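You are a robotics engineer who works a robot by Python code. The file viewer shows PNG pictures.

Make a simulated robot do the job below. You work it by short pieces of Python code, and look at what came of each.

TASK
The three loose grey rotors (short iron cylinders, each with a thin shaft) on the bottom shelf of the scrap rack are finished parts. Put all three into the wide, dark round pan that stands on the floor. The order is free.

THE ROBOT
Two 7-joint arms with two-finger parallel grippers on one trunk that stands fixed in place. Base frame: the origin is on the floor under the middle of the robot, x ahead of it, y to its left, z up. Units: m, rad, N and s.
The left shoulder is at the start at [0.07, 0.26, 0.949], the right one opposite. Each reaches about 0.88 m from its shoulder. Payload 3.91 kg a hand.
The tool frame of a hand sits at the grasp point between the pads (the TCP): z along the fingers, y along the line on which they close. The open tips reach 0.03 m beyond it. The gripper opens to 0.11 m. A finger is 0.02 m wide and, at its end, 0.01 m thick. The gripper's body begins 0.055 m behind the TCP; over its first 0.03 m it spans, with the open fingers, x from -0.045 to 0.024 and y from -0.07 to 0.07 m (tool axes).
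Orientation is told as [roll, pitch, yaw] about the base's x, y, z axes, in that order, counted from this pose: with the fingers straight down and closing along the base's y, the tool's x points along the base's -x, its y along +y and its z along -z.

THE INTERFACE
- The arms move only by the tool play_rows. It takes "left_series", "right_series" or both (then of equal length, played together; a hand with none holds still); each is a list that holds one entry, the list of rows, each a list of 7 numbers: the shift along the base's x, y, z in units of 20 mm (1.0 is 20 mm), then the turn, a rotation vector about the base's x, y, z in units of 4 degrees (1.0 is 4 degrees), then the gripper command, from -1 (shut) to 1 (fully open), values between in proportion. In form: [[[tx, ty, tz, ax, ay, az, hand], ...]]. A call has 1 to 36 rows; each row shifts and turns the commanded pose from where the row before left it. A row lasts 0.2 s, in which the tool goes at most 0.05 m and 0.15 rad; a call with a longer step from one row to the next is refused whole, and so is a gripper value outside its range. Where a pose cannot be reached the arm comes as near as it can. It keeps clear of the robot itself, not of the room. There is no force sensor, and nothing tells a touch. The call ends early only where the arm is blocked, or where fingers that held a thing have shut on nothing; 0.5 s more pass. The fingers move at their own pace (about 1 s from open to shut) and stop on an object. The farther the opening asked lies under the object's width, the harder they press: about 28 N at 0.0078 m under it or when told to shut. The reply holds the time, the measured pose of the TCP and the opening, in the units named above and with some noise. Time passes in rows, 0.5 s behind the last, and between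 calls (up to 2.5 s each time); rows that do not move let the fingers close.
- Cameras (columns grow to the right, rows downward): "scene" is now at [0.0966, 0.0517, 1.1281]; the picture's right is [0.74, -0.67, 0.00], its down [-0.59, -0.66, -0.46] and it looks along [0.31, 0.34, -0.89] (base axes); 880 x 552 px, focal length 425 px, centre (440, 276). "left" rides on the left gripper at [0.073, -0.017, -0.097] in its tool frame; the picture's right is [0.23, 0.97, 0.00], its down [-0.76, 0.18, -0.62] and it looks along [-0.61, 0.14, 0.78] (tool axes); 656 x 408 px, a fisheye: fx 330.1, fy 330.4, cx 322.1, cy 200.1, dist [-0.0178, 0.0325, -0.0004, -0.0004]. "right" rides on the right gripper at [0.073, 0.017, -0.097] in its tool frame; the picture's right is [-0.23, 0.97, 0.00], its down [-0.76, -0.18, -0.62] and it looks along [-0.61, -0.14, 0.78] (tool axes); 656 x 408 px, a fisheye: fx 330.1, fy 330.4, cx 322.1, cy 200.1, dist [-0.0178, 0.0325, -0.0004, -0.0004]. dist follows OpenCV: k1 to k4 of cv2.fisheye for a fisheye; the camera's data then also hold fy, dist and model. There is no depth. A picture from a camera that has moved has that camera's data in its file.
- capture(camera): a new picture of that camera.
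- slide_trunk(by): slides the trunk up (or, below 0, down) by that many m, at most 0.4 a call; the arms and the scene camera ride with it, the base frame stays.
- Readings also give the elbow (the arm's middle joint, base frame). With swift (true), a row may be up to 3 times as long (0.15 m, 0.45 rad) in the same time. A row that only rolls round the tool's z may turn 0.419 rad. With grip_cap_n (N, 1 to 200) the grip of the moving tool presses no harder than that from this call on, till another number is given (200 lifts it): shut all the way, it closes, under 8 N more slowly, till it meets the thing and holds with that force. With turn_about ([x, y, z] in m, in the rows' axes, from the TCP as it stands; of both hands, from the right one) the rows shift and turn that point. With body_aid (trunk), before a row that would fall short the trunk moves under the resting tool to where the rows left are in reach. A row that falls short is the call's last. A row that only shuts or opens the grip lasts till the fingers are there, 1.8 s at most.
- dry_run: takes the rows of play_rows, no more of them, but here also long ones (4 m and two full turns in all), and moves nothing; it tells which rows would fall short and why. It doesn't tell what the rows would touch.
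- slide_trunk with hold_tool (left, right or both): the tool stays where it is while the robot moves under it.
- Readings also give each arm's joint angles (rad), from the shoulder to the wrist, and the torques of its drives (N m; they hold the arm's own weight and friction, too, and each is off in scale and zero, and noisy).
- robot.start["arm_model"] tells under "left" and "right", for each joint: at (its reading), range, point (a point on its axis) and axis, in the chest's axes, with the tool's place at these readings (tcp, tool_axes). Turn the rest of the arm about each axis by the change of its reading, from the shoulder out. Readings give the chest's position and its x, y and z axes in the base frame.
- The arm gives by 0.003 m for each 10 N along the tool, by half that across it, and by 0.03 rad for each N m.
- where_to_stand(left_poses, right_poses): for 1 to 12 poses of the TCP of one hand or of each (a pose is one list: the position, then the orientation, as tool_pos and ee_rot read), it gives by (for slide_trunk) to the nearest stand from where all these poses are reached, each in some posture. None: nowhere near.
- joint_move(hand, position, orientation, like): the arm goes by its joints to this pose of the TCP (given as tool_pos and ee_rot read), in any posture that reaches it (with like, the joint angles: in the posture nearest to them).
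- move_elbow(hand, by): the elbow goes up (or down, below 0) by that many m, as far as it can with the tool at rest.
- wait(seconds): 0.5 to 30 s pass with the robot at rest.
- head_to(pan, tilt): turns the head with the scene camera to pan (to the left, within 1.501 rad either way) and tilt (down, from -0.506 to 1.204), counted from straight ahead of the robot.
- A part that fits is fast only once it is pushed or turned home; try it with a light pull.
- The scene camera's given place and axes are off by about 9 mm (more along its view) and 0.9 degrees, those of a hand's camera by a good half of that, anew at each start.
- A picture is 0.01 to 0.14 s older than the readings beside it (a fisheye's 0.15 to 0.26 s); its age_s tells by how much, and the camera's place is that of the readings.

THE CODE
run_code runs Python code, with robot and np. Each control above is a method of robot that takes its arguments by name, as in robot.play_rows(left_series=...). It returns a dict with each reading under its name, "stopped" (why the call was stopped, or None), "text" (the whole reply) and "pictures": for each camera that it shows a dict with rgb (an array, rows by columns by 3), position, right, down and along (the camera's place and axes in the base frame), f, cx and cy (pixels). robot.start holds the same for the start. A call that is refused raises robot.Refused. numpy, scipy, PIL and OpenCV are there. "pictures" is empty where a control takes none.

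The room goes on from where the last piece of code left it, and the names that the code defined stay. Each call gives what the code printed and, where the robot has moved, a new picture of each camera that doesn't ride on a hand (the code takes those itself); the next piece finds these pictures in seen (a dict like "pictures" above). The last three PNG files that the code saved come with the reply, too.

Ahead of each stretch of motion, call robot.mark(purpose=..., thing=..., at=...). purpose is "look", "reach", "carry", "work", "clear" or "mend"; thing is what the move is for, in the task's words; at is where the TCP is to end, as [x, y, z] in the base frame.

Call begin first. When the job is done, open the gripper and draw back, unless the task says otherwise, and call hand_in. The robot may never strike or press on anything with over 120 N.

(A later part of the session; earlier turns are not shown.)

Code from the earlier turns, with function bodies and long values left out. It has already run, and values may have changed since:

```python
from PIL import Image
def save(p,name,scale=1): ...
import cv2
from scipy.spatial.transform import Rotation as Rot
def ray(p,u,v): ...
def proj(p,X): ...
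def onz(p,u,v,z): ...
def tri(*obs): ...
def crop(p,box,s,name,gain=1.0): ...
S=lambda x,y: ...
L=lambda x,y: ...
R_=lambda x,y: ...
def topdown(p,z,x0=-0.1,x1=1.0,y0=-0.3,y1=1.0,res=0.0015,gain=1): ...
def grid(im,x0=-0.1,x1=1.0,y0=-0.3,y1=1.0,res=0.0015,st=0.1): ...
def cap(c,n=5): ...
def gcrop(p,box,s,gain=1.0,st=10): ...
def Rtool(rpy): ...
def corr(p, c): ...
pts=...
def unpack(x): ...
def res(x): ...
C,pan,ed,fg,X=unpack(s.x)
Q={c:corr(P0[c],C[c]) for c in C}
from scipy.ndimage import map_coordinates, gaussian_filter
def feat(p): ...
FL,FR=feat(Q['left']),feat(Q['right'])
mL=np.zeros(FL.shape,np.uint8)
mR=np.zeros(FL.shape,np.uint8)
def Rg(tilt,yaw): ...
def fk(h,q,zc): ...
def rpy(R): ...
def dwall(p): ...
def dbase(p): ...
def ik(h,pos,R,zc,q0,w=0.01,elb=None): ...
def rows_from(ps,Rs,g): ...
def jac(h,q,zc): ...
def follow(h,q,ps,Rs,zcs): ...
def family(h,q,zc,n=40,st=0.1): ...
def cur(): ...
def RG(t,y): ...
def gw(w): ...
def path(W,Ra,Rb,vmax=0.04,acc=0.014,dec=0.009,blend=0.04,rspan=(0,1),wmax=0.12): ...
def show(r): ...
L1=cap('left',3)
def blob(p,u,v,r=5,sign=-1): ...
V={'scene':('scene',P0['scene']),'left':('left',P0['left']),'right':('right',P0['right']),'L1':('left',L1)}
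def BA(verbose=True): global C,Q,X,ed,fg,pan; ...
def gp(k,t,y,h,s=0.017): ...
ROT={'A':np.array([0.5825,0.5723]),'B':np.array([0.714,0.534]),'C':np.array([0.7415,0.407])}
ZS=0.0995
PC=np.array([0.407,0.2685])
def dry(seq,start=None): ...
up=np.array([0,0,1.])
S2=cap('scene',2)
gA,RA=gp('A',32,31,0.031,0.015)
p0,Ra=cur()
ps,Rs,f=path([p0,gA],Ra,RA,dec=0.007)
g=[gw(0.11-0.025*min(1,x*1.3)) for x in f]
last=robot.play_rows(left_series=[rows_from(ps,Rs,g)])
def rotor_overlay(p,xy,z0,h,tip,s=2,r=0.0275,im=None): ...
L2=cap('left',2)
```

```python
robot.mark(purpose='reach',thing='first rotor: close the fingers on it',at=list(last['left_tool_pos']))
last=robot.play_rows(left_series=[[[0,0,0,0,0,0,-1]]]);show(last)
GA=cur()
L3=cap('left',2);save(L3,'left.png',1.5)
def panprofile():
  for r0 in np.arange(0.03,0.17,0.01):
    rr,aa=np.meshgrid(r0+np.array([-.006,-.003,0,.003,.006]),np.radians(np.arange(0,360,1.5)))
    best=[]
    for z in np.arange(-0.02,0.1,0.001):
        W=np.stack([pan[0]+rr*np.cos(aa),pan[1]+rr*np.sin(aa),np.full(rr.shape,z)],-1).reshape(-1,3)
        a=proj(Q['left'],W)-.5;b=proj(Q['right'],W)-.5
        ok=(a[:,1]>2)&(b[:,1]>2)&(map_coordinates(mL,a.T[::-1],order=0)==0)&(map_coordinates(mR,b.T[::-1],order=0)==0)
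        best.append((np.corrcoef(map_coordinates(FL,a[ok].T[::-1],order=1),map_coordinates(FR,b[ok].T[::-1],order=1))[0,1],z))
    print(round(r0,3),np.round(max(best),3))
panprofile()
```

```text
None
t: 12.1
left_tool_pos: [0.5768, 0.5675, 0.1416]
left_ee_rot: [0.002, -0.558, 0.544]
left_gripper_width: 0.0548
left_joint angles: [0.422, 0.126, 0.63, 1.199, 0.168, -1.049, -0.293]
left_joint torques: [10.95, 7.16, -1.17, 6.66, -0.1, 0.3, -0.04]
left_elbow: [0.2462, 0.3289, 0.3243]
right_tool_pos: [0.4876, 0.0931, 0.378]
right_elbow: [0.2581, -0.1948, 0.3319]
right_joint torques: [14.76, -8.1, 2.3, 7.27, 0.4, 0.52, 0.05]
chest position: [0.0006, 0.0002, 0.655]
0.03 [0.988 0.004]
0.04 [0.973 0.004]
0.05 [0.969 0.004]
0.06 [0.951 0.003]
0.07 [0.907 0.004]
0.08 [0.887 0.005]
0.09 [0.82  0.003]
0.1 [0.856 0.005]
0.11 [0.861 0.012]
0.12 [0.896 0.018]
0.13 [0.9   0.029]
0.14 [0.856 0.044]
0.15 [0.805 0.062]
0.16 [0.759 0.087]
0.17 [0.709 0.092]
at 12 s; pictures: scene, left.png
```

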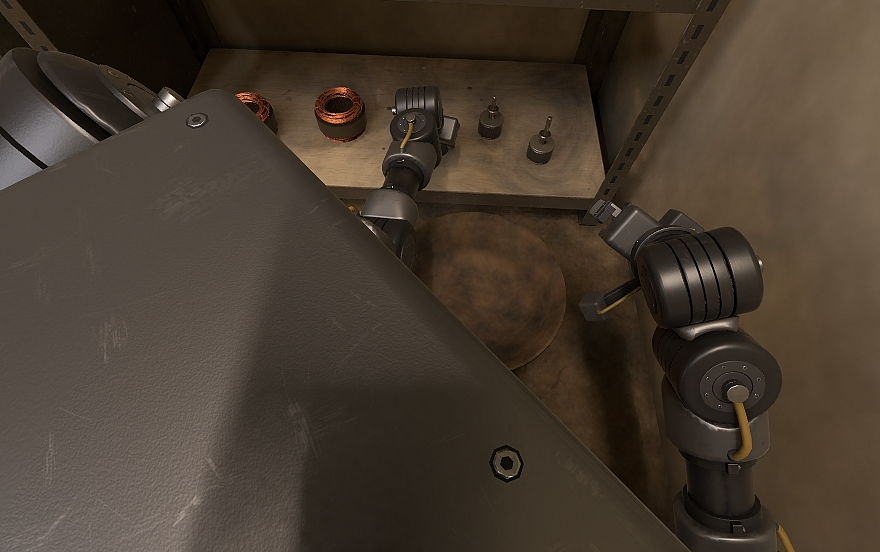

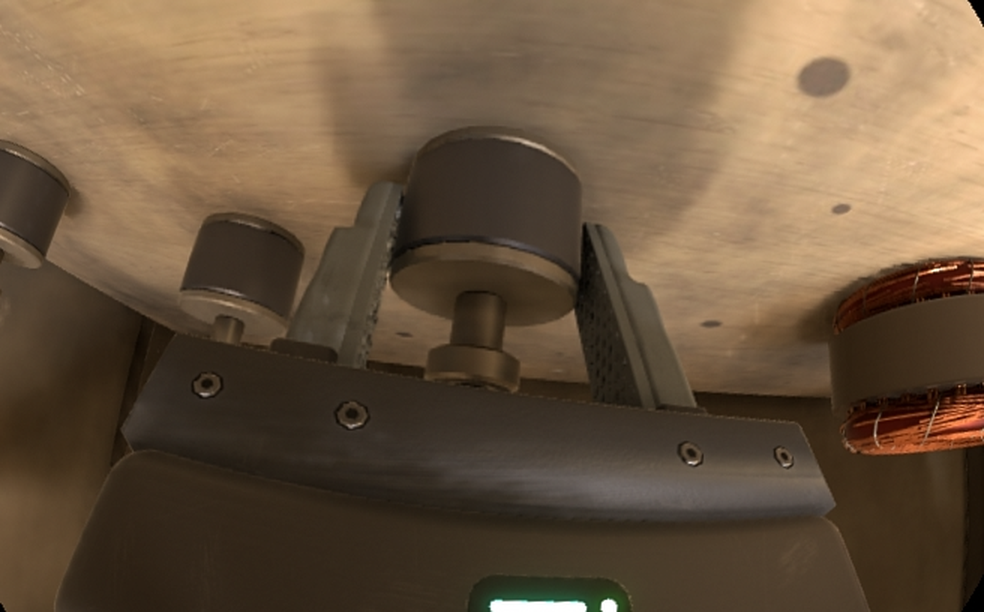

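```python
PC=np.array([0.408,0.2675]);ZP=0.004
ROT.update(A=np.array([0.5877,0.5737]),B=np.array([0.717,0.533]),C=np.array([0.7435,0.405]))
def spot(u,v,a=10):
    a=np.radians(a);return PC+u*np.array([np.cos(a),np.sin(a)])+v*np.array([-np.sin(a),np.cos(a)])
def place_pose(G,k,xy,yaw):
    p,R=G;Rz=Rot.from_euler('z',np.radians(yaw)-rpy(R)[2]).as_matrix()
    return np.r_[xy,ZP]+Rz@(p-np.r_[ROT[k],ZS]),Rz@R
PL={'A':(spot(0.066,0),14),'B':(spot(0.012,0.065),22),'C':(spot(0.012,-0.065),-10)}
seq=[]
for k,G in [('A',GA),('B',gp('B',32,23,0.033)),('C',gp('C',33,13,0.034))]:
    if k!='A': seq+=[(G[0]-0.1*G[1][:,2],G[1]),G]
    p,R=place_pose(G,k,*PL[k]);print(k,p)
    seq+=[(G[0]+0.05*up,G[1]),(p+0.145*up,R),(p,R),(p+0.15*up,R)]
print(dry(seq))
def boxpts(c,M,lo,hi): return np.array([c+M@np.array([x,y,z]) for x in(lo[0],hi[0]) for y in(lo[1],hi[1]) for z in(lo[2],hi[2])])
sc=corr(cap('scene',3),C['scene']);rc=corr(cap('right',1),C['right'])
im=gcrop(sc,(560,270,650,340),12,2.2)
for uv in proj(sc,boxpts(rc['position'],np.stack([rc['right'],rc['down'],rc['along']],1),(-.0125,-.0125,-.025),(.0125,.0125,0))):
    cv2.circle(im,(int((uv[0]-560)*12),int((uv[1]-270)*12)),4,(255,0,0),-1)
Image.fromarray(im).save('a.png');save(rc,'right.png',1.5)
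```

```text
A [0.4608 0.2763 0.0461]
B [0.4002 0.3302 0.0514]
C [0.422  0.2072 0.0523]
every row is in reach
at 12 s; pictures: scene, a.png, right.png
```

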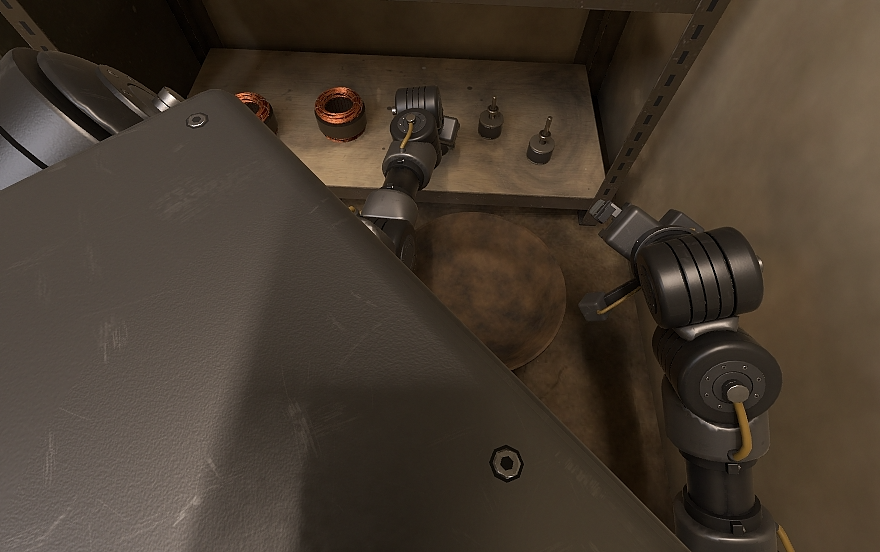

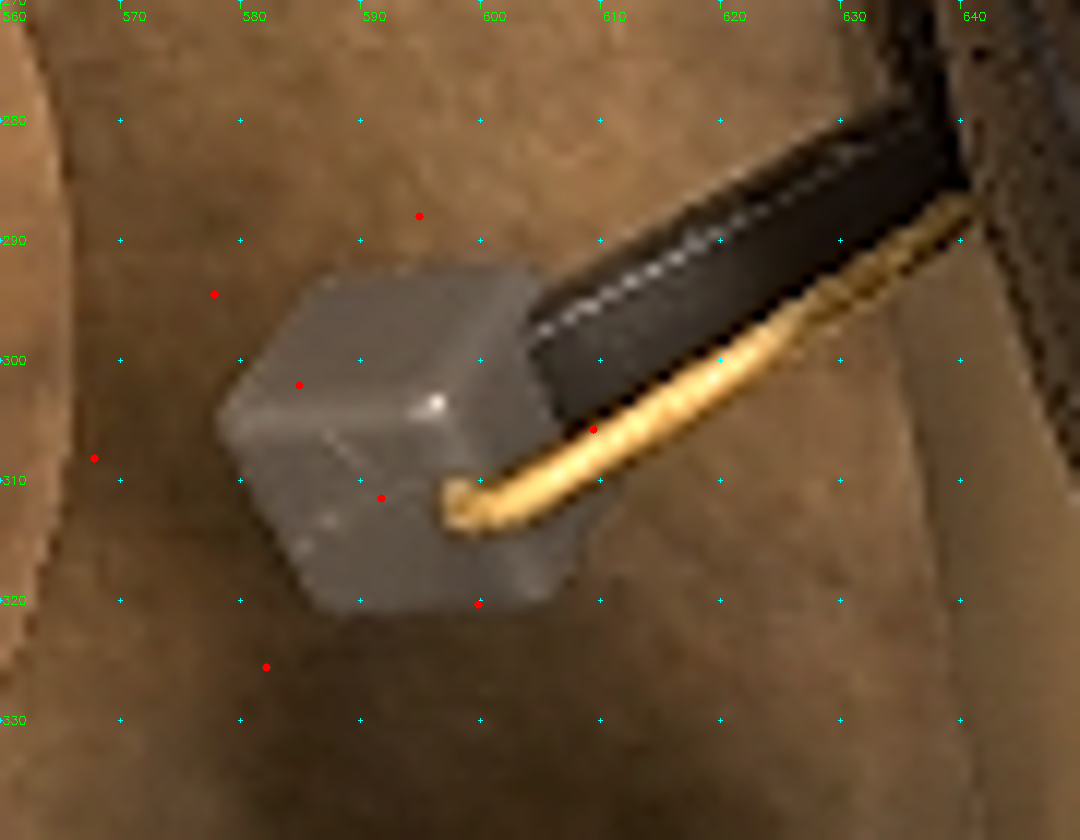

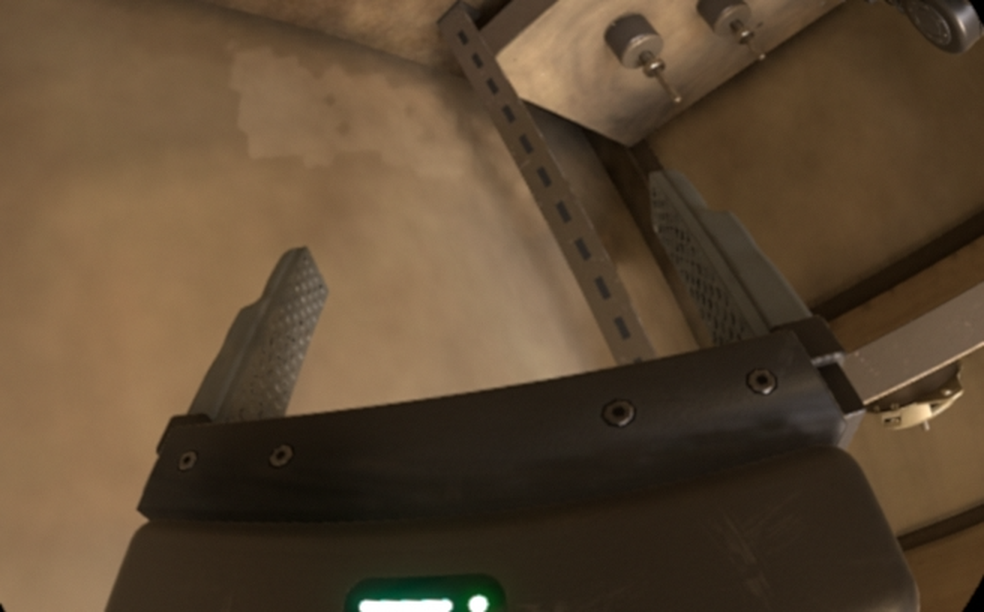

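```python
def carry(k,G,name,via=None,lift=0.05,dz=0.002):
    p,R=place_pose(G,k,*PL[k]);p0,Ra=cur();zt=p0[2]+lift
    W=[p0,np.r_[p0[:2],zt]]+([np.r_[via,zt]] if via is not None else [])+[np.r_[p[:2],zt],p+dz*up]
    ps,Rs,f=path(W,Ra,R,vmax=0.036,acc=0.008,dec=0.005,blend=0.05,rspan=(0.08,0.75))
    rows=rows_from(ps,Rs,-1);t=robot.dry_run(left_series=[rows])['text'];print(len(rows),t,p)
    assert t.startswith('every')
    robot.mark(purpose='carry',thing=name,at=p.round(3).tolist())
    return robot.play_rows(left_series=[rows])
last=carry('A',GA,'first rotor, into the pan');show(last)
L4=cap('left',2);save(L4,'left.png',1.5)
```

```text
19 every row is in reach [0.4608 0.2763 0.0461]
None
t: 17.0
left_tool_pos: [0.4585, 0.2762, 0.0487]
left_ee_rot: [-0.002, -0.557, 0.247]
left_gripper_width: 0.0548
left_joint angles: [-0.002, 0.387, -0.59, 1.578, 0.216, -0.993, 0.726]
left_joint torques: [7.44, 3.79, 3.62, 8.09, 0.79, 0.53, -0.02]
left_elbow: [0.0935, 0.3869, 0.2943]
right_tool_pos: [0.4886, 0.0923, 0.3774]
right_elbow: [0.2581, -0.1948, 0.3319]
right_joint torques: [14.99, -7.82, 2.39, 7.01, 0.41, 0.53, 0.09]
chest position: [0.0009, 0.0004, 0.655]
at 17 s; pictures: scene, left.png
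```

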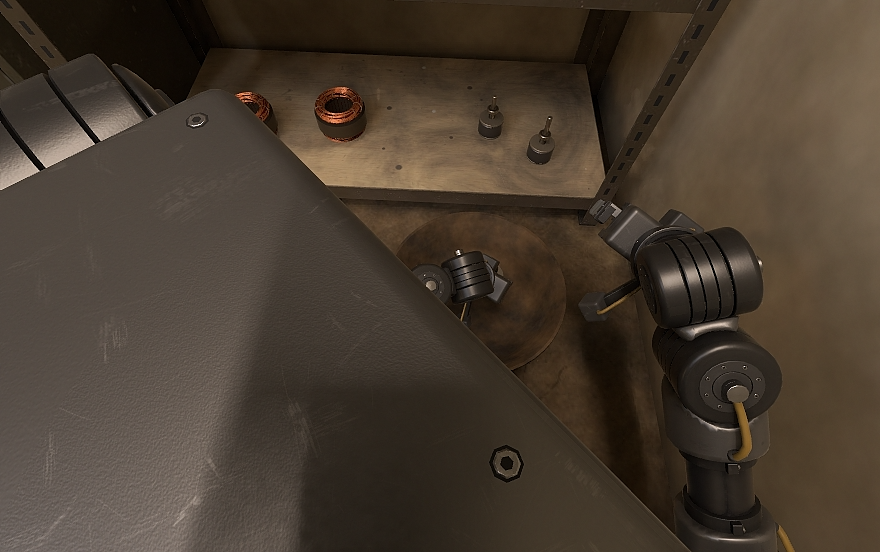

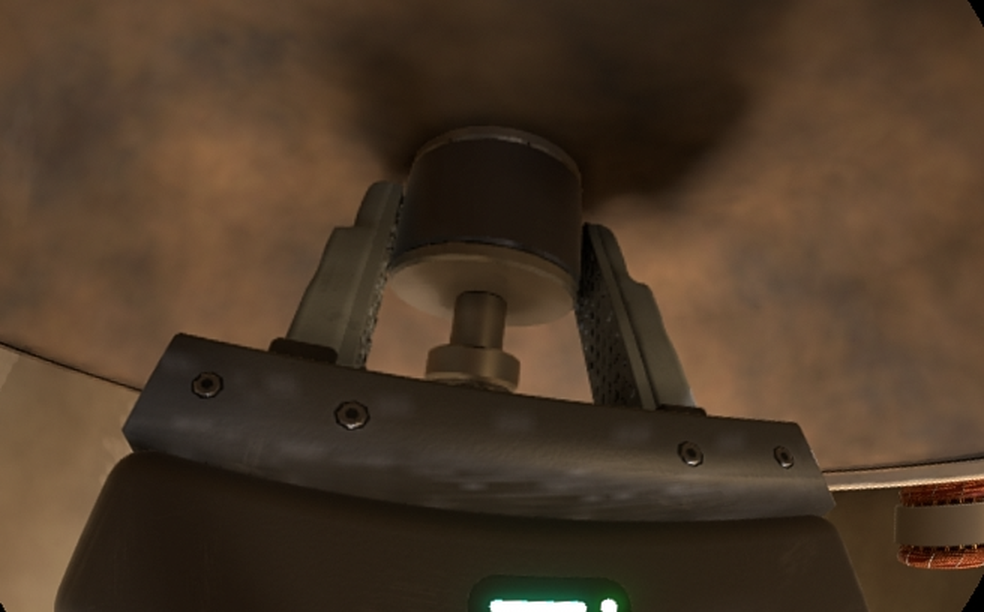

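```python
def release(name,dz,w=0.074):
    p0,_=cur()
    if dz:
        robot.mark(purpose='carry',thing=name+', onto the floor of the pan',at=(p0-dz*up).round(3).tolist())
        r=robot.play_rows(left_series=[[[0,0,-dz/0.02,0,0,0,-1]]]);print(r['left_tool_pos'],r['left_joint torques'])
    robot.mark(purpose='clear',thing=name+': let go in the pan',at=(p0-dz*up).round(3).tolist())
    r=robot.play_rows(left_series=[[[0,0,0,0,0,0,gw(w)]]]);print(r['left_tool_pos'],r['left_joint torques'],r['left_gripper_width'])
    return r
last=release('first rotor',0.003,0.078)
L5=cap('left',2);save(L5,'left.png',1.5)
gB,RB=gp('B',32,23,0.031,0.016)
p0,Ra=cur()
uB=np.array([np.cos(np.radians(23)),np.sin(np.radians(23)),0])
ps,Rs,f=path([p0,p0+0.15*up,gB-0.075*uB+0.06*up,gB],Ra,RB,vmax=0.044,acc=0.012,dec=0.007,blend=0.06,rspan=(0.2,0.8))
rows=rows_from(ps,Rs,[gw(0.078 if x<0.25 else 0.088) for x in f])
print(len(rows),robot.dry_run(left_series=[rows])['text']);print(ps)
```

```text
[0.459, 0.2768, 0.0469] [6.97, 4.06, 3.1, 7.12, 0.75, 0.52, -0.05]
[0.4588, 0.2758, 0.0462] [4.91, 3.91, 2.57, 5.7, 0.38, 0.2, -0.04] 0.0778
17 every row is in reach
[[0.4588 0.2758 0.0462]
 [0.4588 0.2758 0.0525]
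 [0.4588 0.2758 0.0698]
 [0.4588 0.2758 0.0982]
 [0.4588 0.2758 0.1374]
 [0.466  0.2847 0.1773]
 [0.4888 0.3129 0.1968]
 [0.5153 0.3457 0.1987]
 [0.5418 0.3786 0.1998]
 [0.5684 0.4115 0.201 ]
 [0.5949 0.4444 0.2021]
 [0.6221 0.4757 0.2007]
 [0.6483 0.4985 0.191 ]
 [0.6703 0.5124 0.1771]
 [0.6871 0.5203 0.1633]
 [0.6991 0.5254 0.1528]
 [0.7065 0.5285 0.1464]
 [0.7092 0.5297 0.1441]]
at 18 s; pictures: scene, left.png
```

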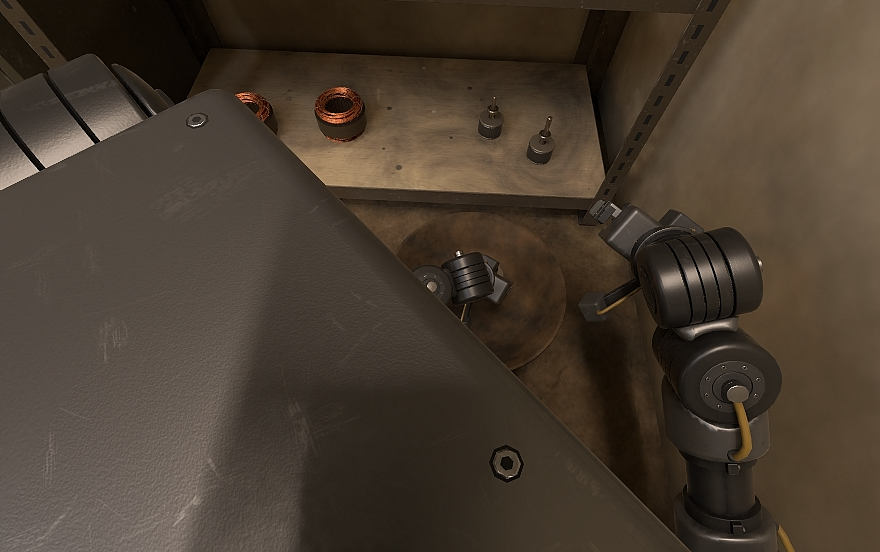

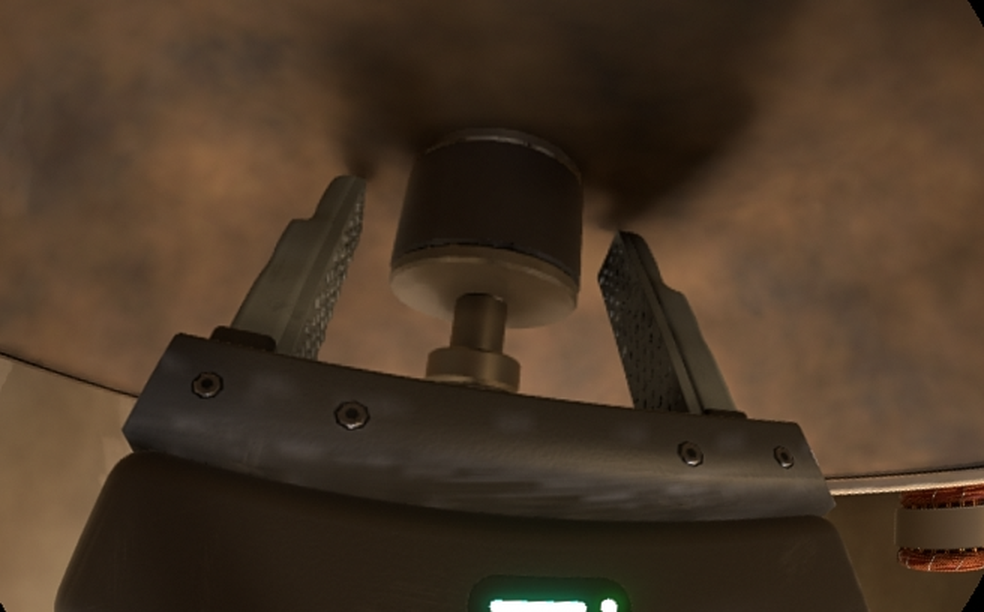

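```python
ZP=0.0048
robot.mark(purpose='reach',thing='second rotor (middle one) on the bottom shelf',at=gB.round(3).tolist())
last=robot.play_rows(left_series=[rows]);show(last);print(gB)
L6=cap('left',2);L6['tcp']=cur()
Image.fromarray(rotor_overlay(corr(L6,C['left']),ROT['B'],ZS,0.043,0.099,r=0.0268)).save('left.png')
```

```text
None
t: 22.1
left_tool_pos: [0.7103, 0.5312, 0.1444]
left_ee_rot: [-0.006, -0.555, 0.4]
left_gripper_width: 0.0879
left_joint angles: [0.864, 0.342, 0.127, 0.291, -0.098, -0.637, 0.168]
left_joint torques: [14.66, 6.32, 0.2, 6.32, 0.15, 0.2, -0.06]
left_elbow: [0.36, 0.3898, 0.4462]
right_tool_pos: [0.4885, 0.0921, 0.3778]
right_elbow: [0.2581, -0.1948, 0.3319]
right_joint torques: [14.02, -7.96, 2.65, 7.05, 0.4, 0.57, 0.04]
chest position: [0.0006, 0.0001, 0.6552]
[0.7092 0.5297 0.1441]
at 22 s; pictures: scene, left.png
```

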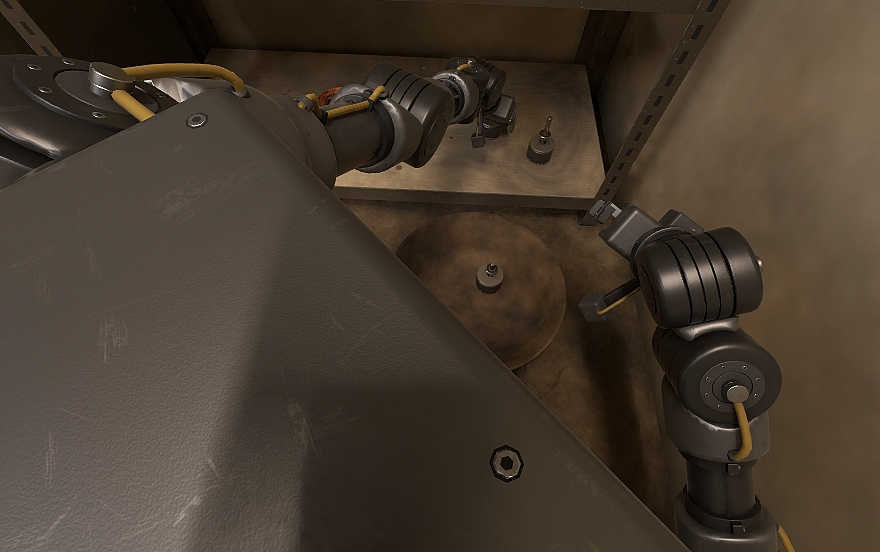

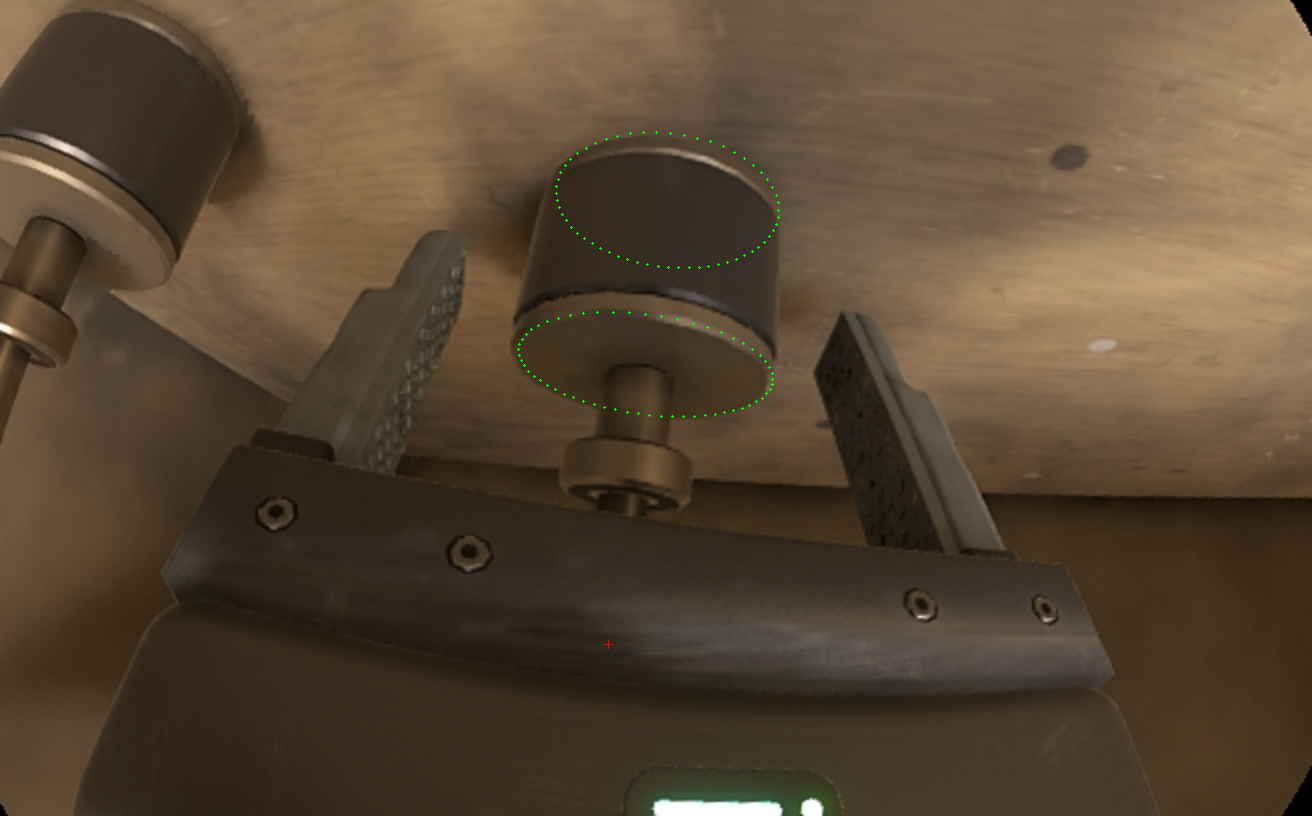

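```python
robot.mark(purpose='reach',thing='second rotor: close the fingers on it',at=list(last['left_tool_pos']))
last=robot.play_rows(left_series=[[[0,0,0,0,0,0,-1]]]);show(last)
GB=cur()
c6=corr(L6,C['left']);p6,R6=L6['tcp']
camT=(boxpts(c6['position'],np.stack([c6['right'],c6['down'],c6['along']],1),(-.0135,-.0135,-.022),(.0135,.0135,0.005))-p6)@R6
prof=np.array([(0,.005),(.1,.005),(.11,.012),(.12,.018),(.13,.029),(.14,.044),(.15,.062),(.16,.087),(.165,.096),(.175,.096)])
profd=np.concatenate([np.linspace(prof[i],prof[i+1],30) for i in range(len(prof)-1)])
def dpan(W): return min(np.hypot(profd[:,0]-np.hypot(*(w[:2]-PC)),profd[:,1]-w[2]).min() for w in W)
placed={'A':np.array([0.4588,0.2758])+0.0126*np.array([np.cos(.247),np.sin(.247)])}
def check(G,k,w=0.074):
    p,R=place_pose(G,k,*PL[k])
    F=np.array([[x,sy*(w/2+t),z] for x in(-.01,.01) for sy in(1,-1) for z,t in[(.03,.01),(0.005,.011),(0,.018),(-.02,.018),(-.05,.018)]])@R.T+p
    Bd=np.array([[x,y,z] for x in(-.045,.024) for y in(-.07,.07) for z in(-.055,-.085)])@R.T+p
    print(k,p,'cam',round(dpan(camT@R.T+p),4),'fing',round(dpan(F),4),'body',round(dpan(Bd),4),{j:round(min(np.hypot(max(0,np.hypot(*(f[:2]-c))-0.028),max(0,f[2]-0.05)) for f in F),4) for j,c in placed.items()})
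for u,v,y in [(0.012,0.065,22),(0.014,0.064,20),(0.018,0.064,20)]:
    PL['B']=(spot(u,v),y);check(GB,'B')
sc=corr(cap('scene',2),C['scene']);print(onz(sc,490,273.5,0.048),placed)
print('C from L6',onz(c6,29.5,118,0.144),tri((c6,29.5,118),(Q['L1'],111.2,108.5)))
```

```text
None
t: 23.4
left_tool_pos: [0.7097, 0.5314, 0.1448]
left_ee_rot: [-0.003, -0.561, 0.4]
left_gripper_width: 0.0556
left_joint angles: [0.86, 0.342, 0.126, 0.297, -0.096, -0.634, 0.171]
left_joint torques: [14.68, 6.35, 0.58, 6.58, 0.12, 0.33, -0.03]
left_elbow: [0.3577, 0.3908, 0.4478]
right_tool_pos: [0.4884, 0.0922, 0.3778]
right_elbow: [0.2581, -0.1948, 0.3319]
right_joint torques: [14.6, -8.09, 2.52, 7.12, 0.46, 0.55, 0.0]
chest position: [0.0005, 0.0002, 0.6552]
B [0.4012 0.3321 0.0501] cam 0.0214 fing 0.005 body 0.0208 {'A': np.float64(0.007)}
B [0.4033 0.3317 0.0501] cam 0.0212 fing 0.0053 body 0.0211 {'A': np.float64(0.0053)}
B [0.4072 0.3324 0.0501] cam 0.0249 fing 0.0052 body 0.0226 {'A': np.float64(0.0024)}
[0.4707 0.2808 0.048 ] {'A': array([0.471 , 0.2789])}
C from L6 [0.7472 0.4033 0.144 ] (array([0.743 , 0.4049, 0.1449]), [0.0007, 0.0007])
at 23 s; pictures: scene
```

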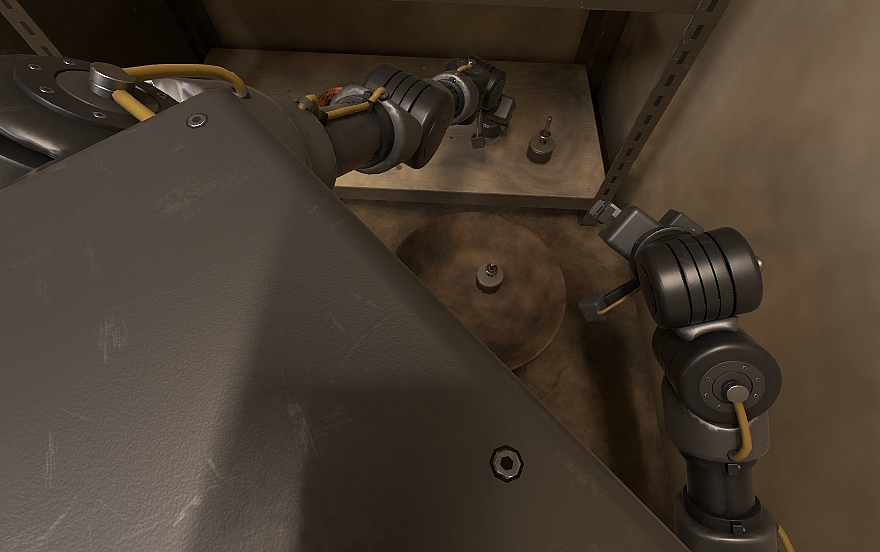

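```python
PL['B']=(spot(0.004,0.060),26);check(GB,'B',0.072)
last=carry('B',GB,'second rotor, into the pan',dz=-0.0005);show(last)
L7=cap('left',2);save(L7,'left.png',1.5)
```

```text
B [0.3943 0.3253 0.0501] cam 0.0186 fing 0.0084 body 0.0237 {'A': np.float64(0.01)}
21 every row is in reach [0.3943 0.3253 0.0501]
stopped in row 8 (left hand): the held thing left the tool; the commanded pose is now the measured one
t: 25.4
left_tool_pos: [0.5868, 0.4504, 0.1939]
left_ee_rot: [-0.007, -0.56, 0.423]
left_gripper_width: 0.0
left_joint angles: [0.258, 0.215, 0.22, 1.534, -0.168, -1.278, 0.368]
left_joint torques: [9.06, 5.46, 1.07, 7.26, 0.2, 0.21, -0.03]
left_elbow: [0.1962, 0.346, 0.3031]
right_tool_pos: [0.4885, 0.0922, 0.3777]
right_elbow: [0.2581, -0.1948, 0.3319]
right_joint torques: [15.31, -7.58, 2.21, 7.33, 0.38, 0.56, 0.13]
chest position: [0.0006, 0.0002, 0.6552]
at 25 s; pictures: scene, left.png
```

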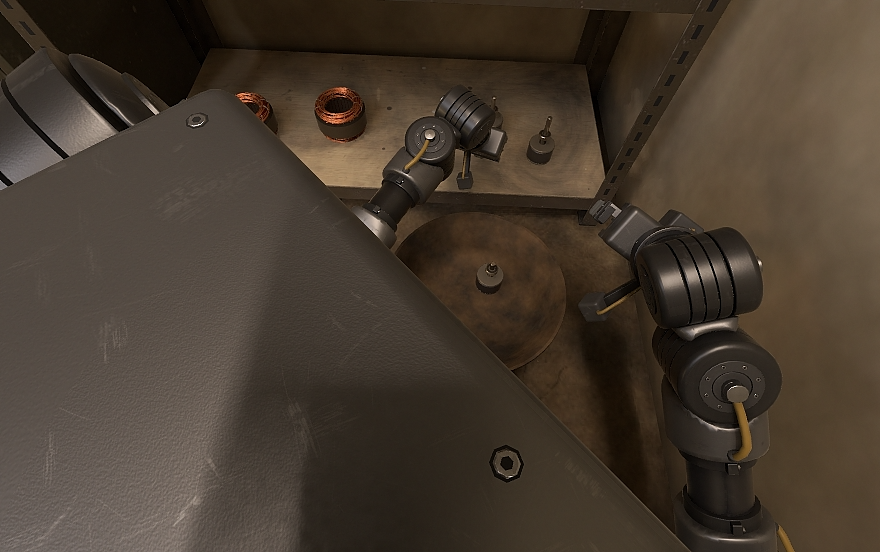

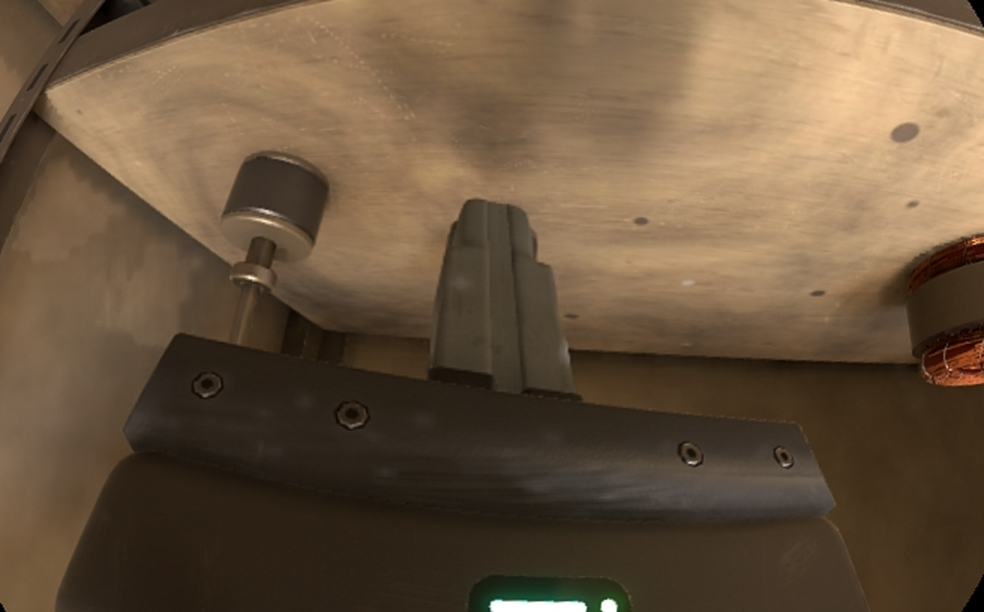

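```python
print(last['text'])
sc2=corr(cap('scene',3),C['scene']);rc2=corr(cap('right',3),C['right'])
Image.fromarray(np.hstack([gcrop(S2,(450,70,570,180),7,2.0),gcrop(sc2,(450,70,570,180),7,2.0)])).save('a.png')
Image.fromarray(np.vstack([gcrop(rc,(390,0,560,80),8,1.5),gcrop(rc2,(390,0,560,80),8,1.5)])).save('b.png')
```

```text
t: 25.4
left_tool_pos: [0.5868, 0.4504, 0.1939]
left_ee_rot: [-0.007, -0.56, 0.423]
left_gripper_width: 0.0
left_joint angles: [0.258, 0.215, 0.22, 1.534, -0.168, -1.278, 0.368]
left_joint torques: [9.06, 5.46, 1.07, 7.26, 0.2, 0.21, -0.03]
left_elbow: [0.1962, 0.346, 0.3031]
right_tool_pos: [0.4885, 0.0922, 0.3777]
right_ee_rot: [0.349, -0.704, 0.004]
right_gripper_width: 0.1103
right_joint angles: [0.473, -0.11, -0.866, 1.951, -0.127, -1.621, 0.937]
right_joint torques: [15.31, -7.58, 2.21, 7.33, 0.38, 0.56, 0.13]
right_elbow: [0.2581, -0.1948, 0.3319]
left joints allow a turn about the tool's z of: [5.76, -3.142]
trunk travel left (down, up): [-0.164, 0.776]
chest position: [0.0006, 0.0002, 0.6552]
chest axes: [[1.0, 0.0, -0.0002], [0.0, 1.0, -0.0002], [0.0002, 0.0002, 1.0]]
head pan, tilt: [0.838, 1.094]
stopped in row 8 (left hand): the held thing left the tool; the commanded pose is now the measured one
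at 25 s; pictures: a.png, b.png
```

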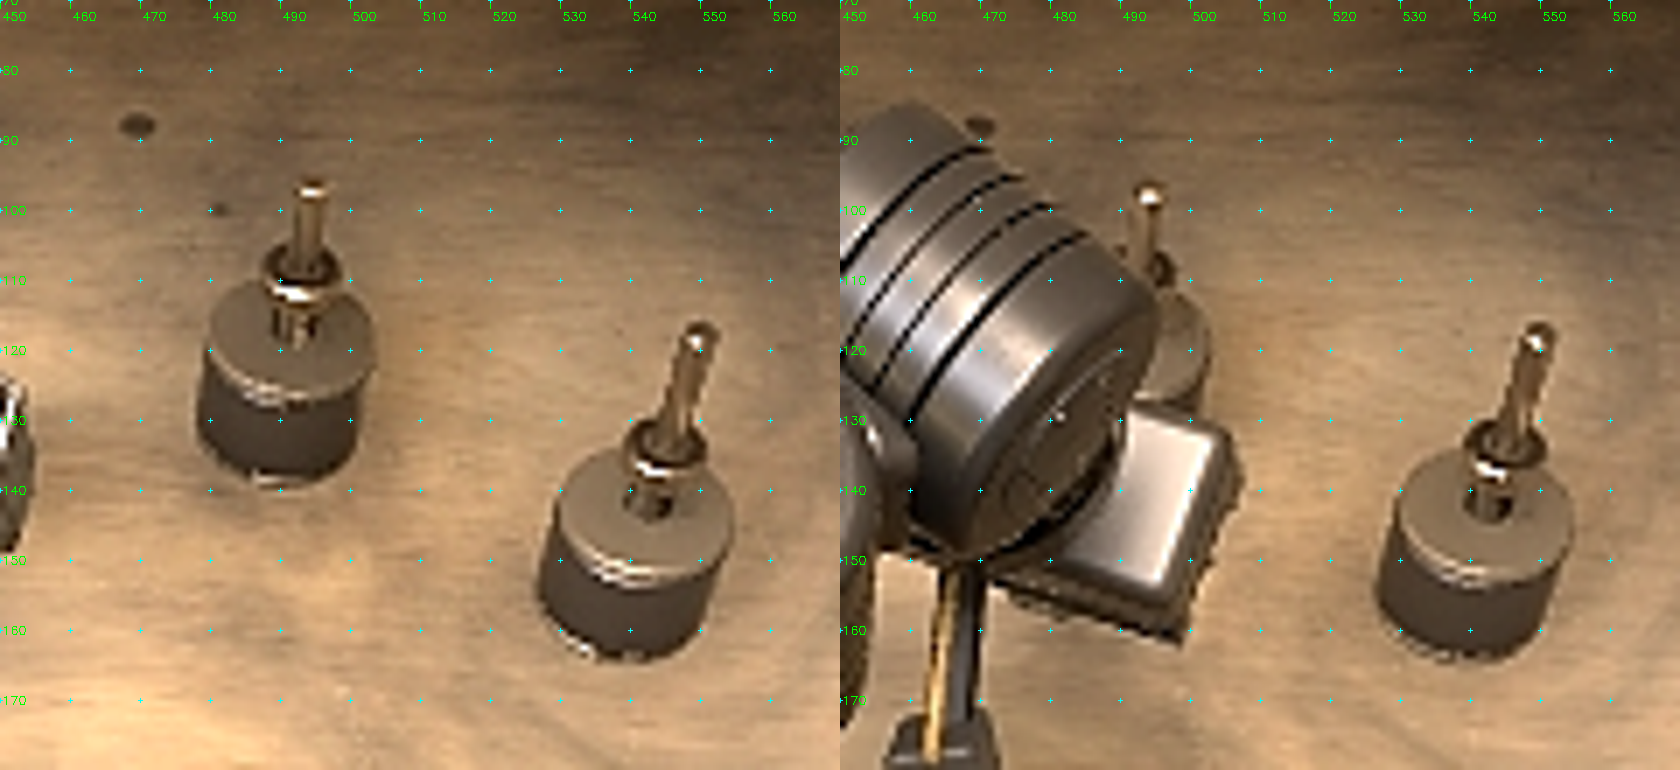

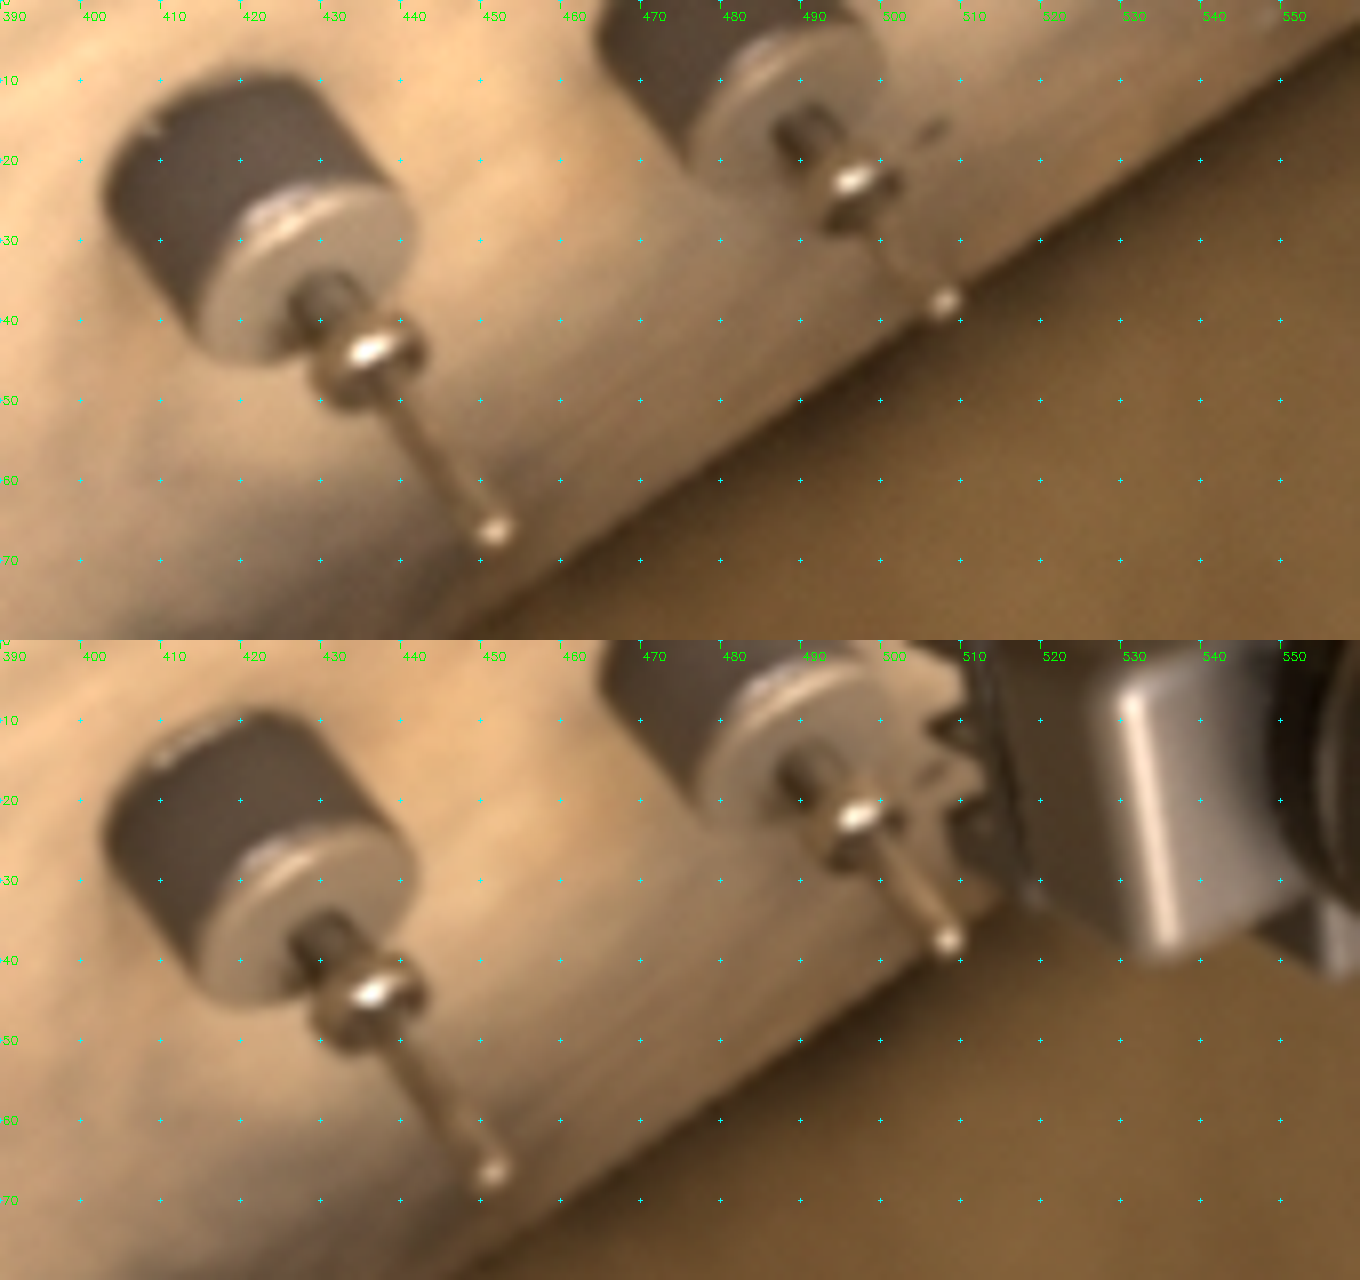

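```python
ROT['B']=np.array([0.7165,0.5337])
gB,RB=gp('B',34,23,0.029,0.0135)
G=(gB,RB);check(G,'B',0.072)
p,R=place_pose(G,'B',*PL['B'])
t=dry([G,(gB+0.05*up,RB),(p+0.145*up,R),(p,R)]);print(t,gB);assert t.startswith('every')
p0,Ra=cur()
ps,Rs,f=path([p0,gB-0.06*uB+0.045*up,gB],Ra,RB,vmax=0.02,acc=0.006,dec=0.006,blend=0.05)
robot.mark(purpose='mend',thing='second rotor: grip it anew after it slid out of the fingers',at=gB.round(3).tolist())
last=robot.play_rows(left_series=[rows_from(ps,Rs,gw(0.088))]);show(last)
L8=cap('left',2);L8['tcp']=cur()
Image.fromarray(rotor_overlay(corr(L8,C['left']),ROT['B'],ZS,0.043,0.099,r=0.0268)).save('left.png')
save(cap('right',2),'right.png',2)
```

```text
B [0.3947 0.324  0.045 ] cam 0.0141 fing 0.0051 body 0.0223 {'A': np.float64(0.0087)}
every row is in reach [0.7096 0.5308 0.1397]
None
t: 28.2
left_tool_pos: [0.7081, 0.5299, 0.1382]
left_ee_rot: [0.004, -0.598, 0.399]
left_gripper_width: 0.0878
left_joint angles: [0.794, 0.333, 0.112, 0.401, -0.094, -0.639, 0.206]
left_joint torques: [14.76, 6.41, 0.5, 6.25, 0.19, 0.26, -0.03]
left_elbow: [0.3471, 0.3866, 0.428]
right_tool_pos: [0.4885, 0.0922, 0.3777]
right_elbow: [0.2581, -0.1948, 0.3319]
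right_joint torques: [14.15, -8.59, 2.38, 7.34, 0.38, 0.53, 0.07]
chest position: [0.0006, 0.0002, 0.6552]
at 28 s; pictures: scene, left.png, right.png
```

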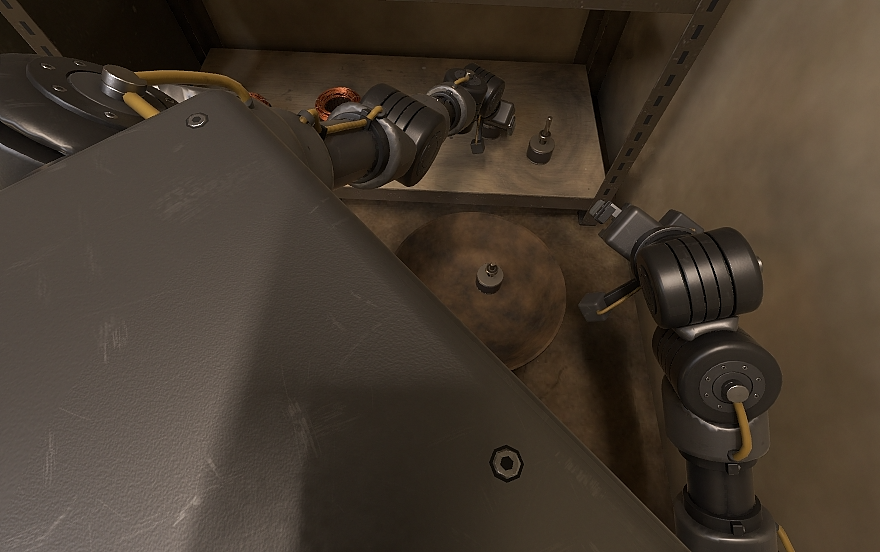

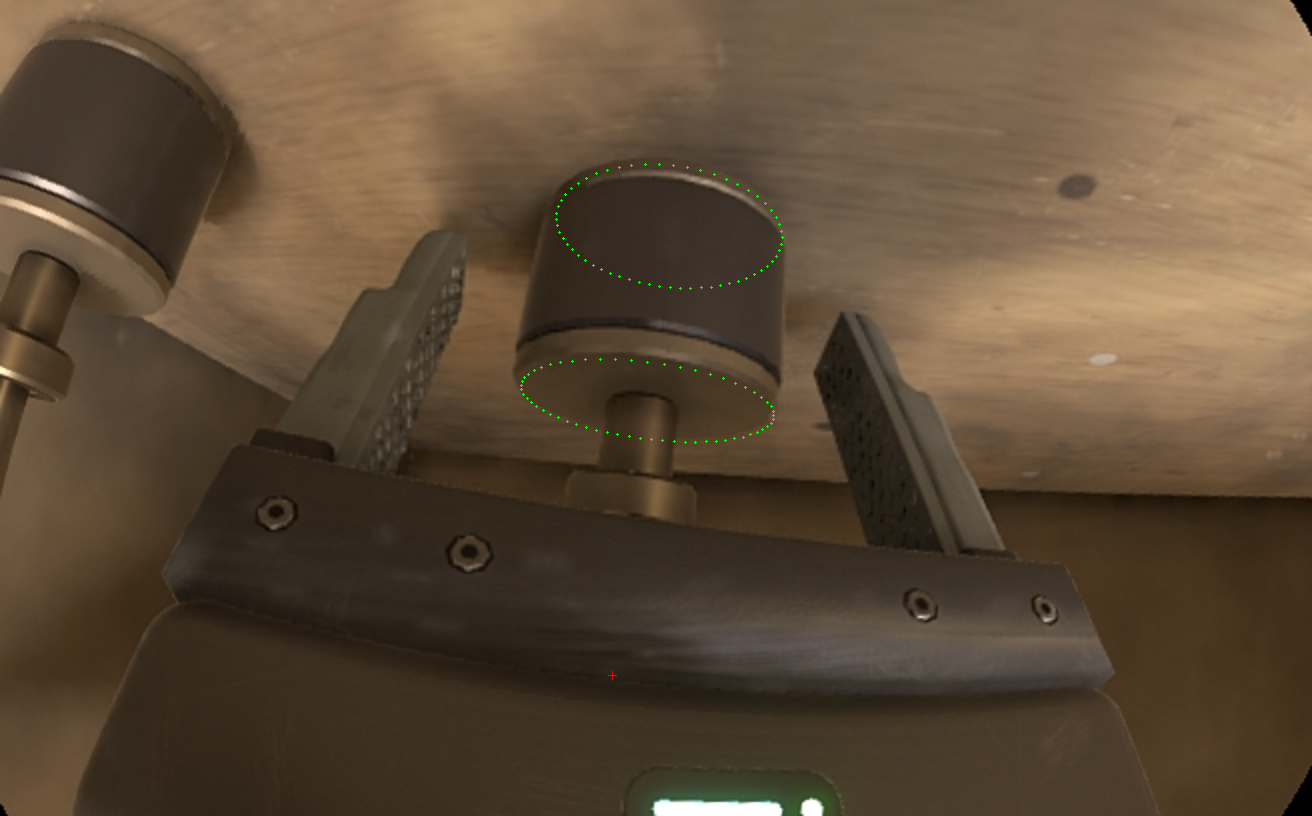

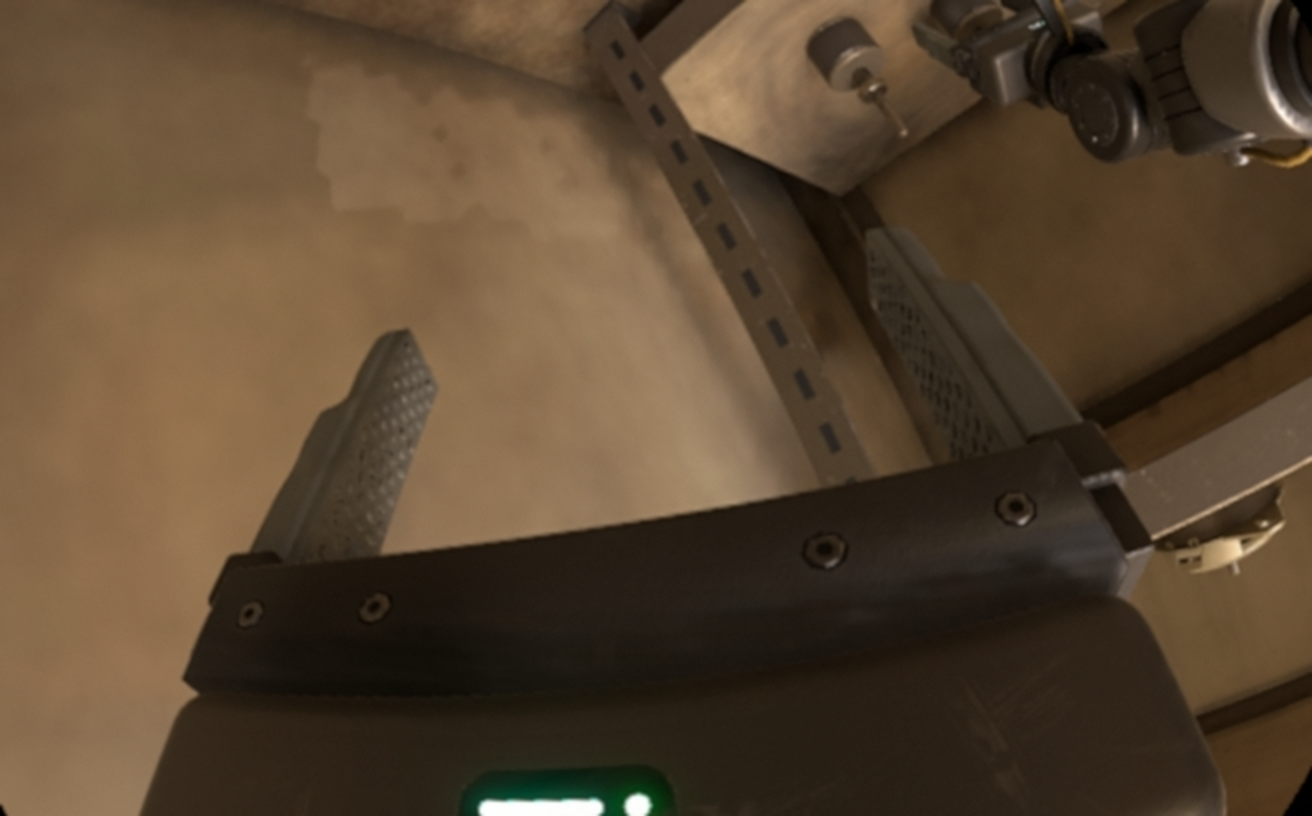

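```python
last=robot.play_rows(left_series=[[[0,0,0,0,0,0,-1]]*2]);show(last)
GB=cur();La=cap('left',1)
robot.mark(purpose='carry',thing='second rotor: lift it off the shelf',at=(GB[0]+0.02*up).round(3).tolist())
last=robot.play_rows(left_series=[[[0,0,d/0.02,0,0,0,-1] for d in (0.002,0.004,0.006,0.005,0.003)]]);show(last)
Lb=cap('left',1);Image.fromarray(np.hstack([La['rgb'],Lb['rgb']])).resize((1968,612)).save('left.png')
```

```text
None
t: 30.2
left_tool_pos: [0.7086, 0.5304, 0.1377]
left_ee_rot: [0.005, -0.595, 0.398]
left_gripper_width: 0.0557
left_joint angles: [0.806, 0.335, 0.11, 0.374, -0.093, -0.627, 0.201]
left_joint torques: [15.74, 7.49, 0.98, 7.01, 0.21, 0.46, -0.05]
left_elbow: [0.3482, 0.3863, 0.4275]
right_tool_pos: [0.4885, 0.0923, 0.3777]
right_elbow: [0.2581, -0.1948, 0.3319]
right_joint torques: [14.88, -7.63, 2.59, 6.98, 0.42, 0.5, 0.03]
chest position: [0.0007, 0.0002, 0.6553]
None
t: 31.6
left_tool_pos: [0.7085, 0.5305, 0.1599]
left_ee_rot: [0.002, -0.592, 0.398]
left_gripper_width: 0.0557
left_joint angles: [0.733, 0.335, 0.129, 0.586, -0.119, -0.77, 0.234]
left_joint torques: [17.89, 8.04, 1.07, 8.44, 0.38, 0.83, -0.04]
left_elbow: [0.3319, 0.3875, 0.4082]
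right_tool_pos: [0.4887, 0.0924, 0.3774]
right_elbow: [0.2581, -0.1948, 0.3319]
right_joint torques: [14.58, -8.12, 2.32, 7.43, 0.41, 0.55, 0.06]
chest position: [0.0011, 0.0005, 0.6552]
at 32 s; pictures: scene, left.png
```

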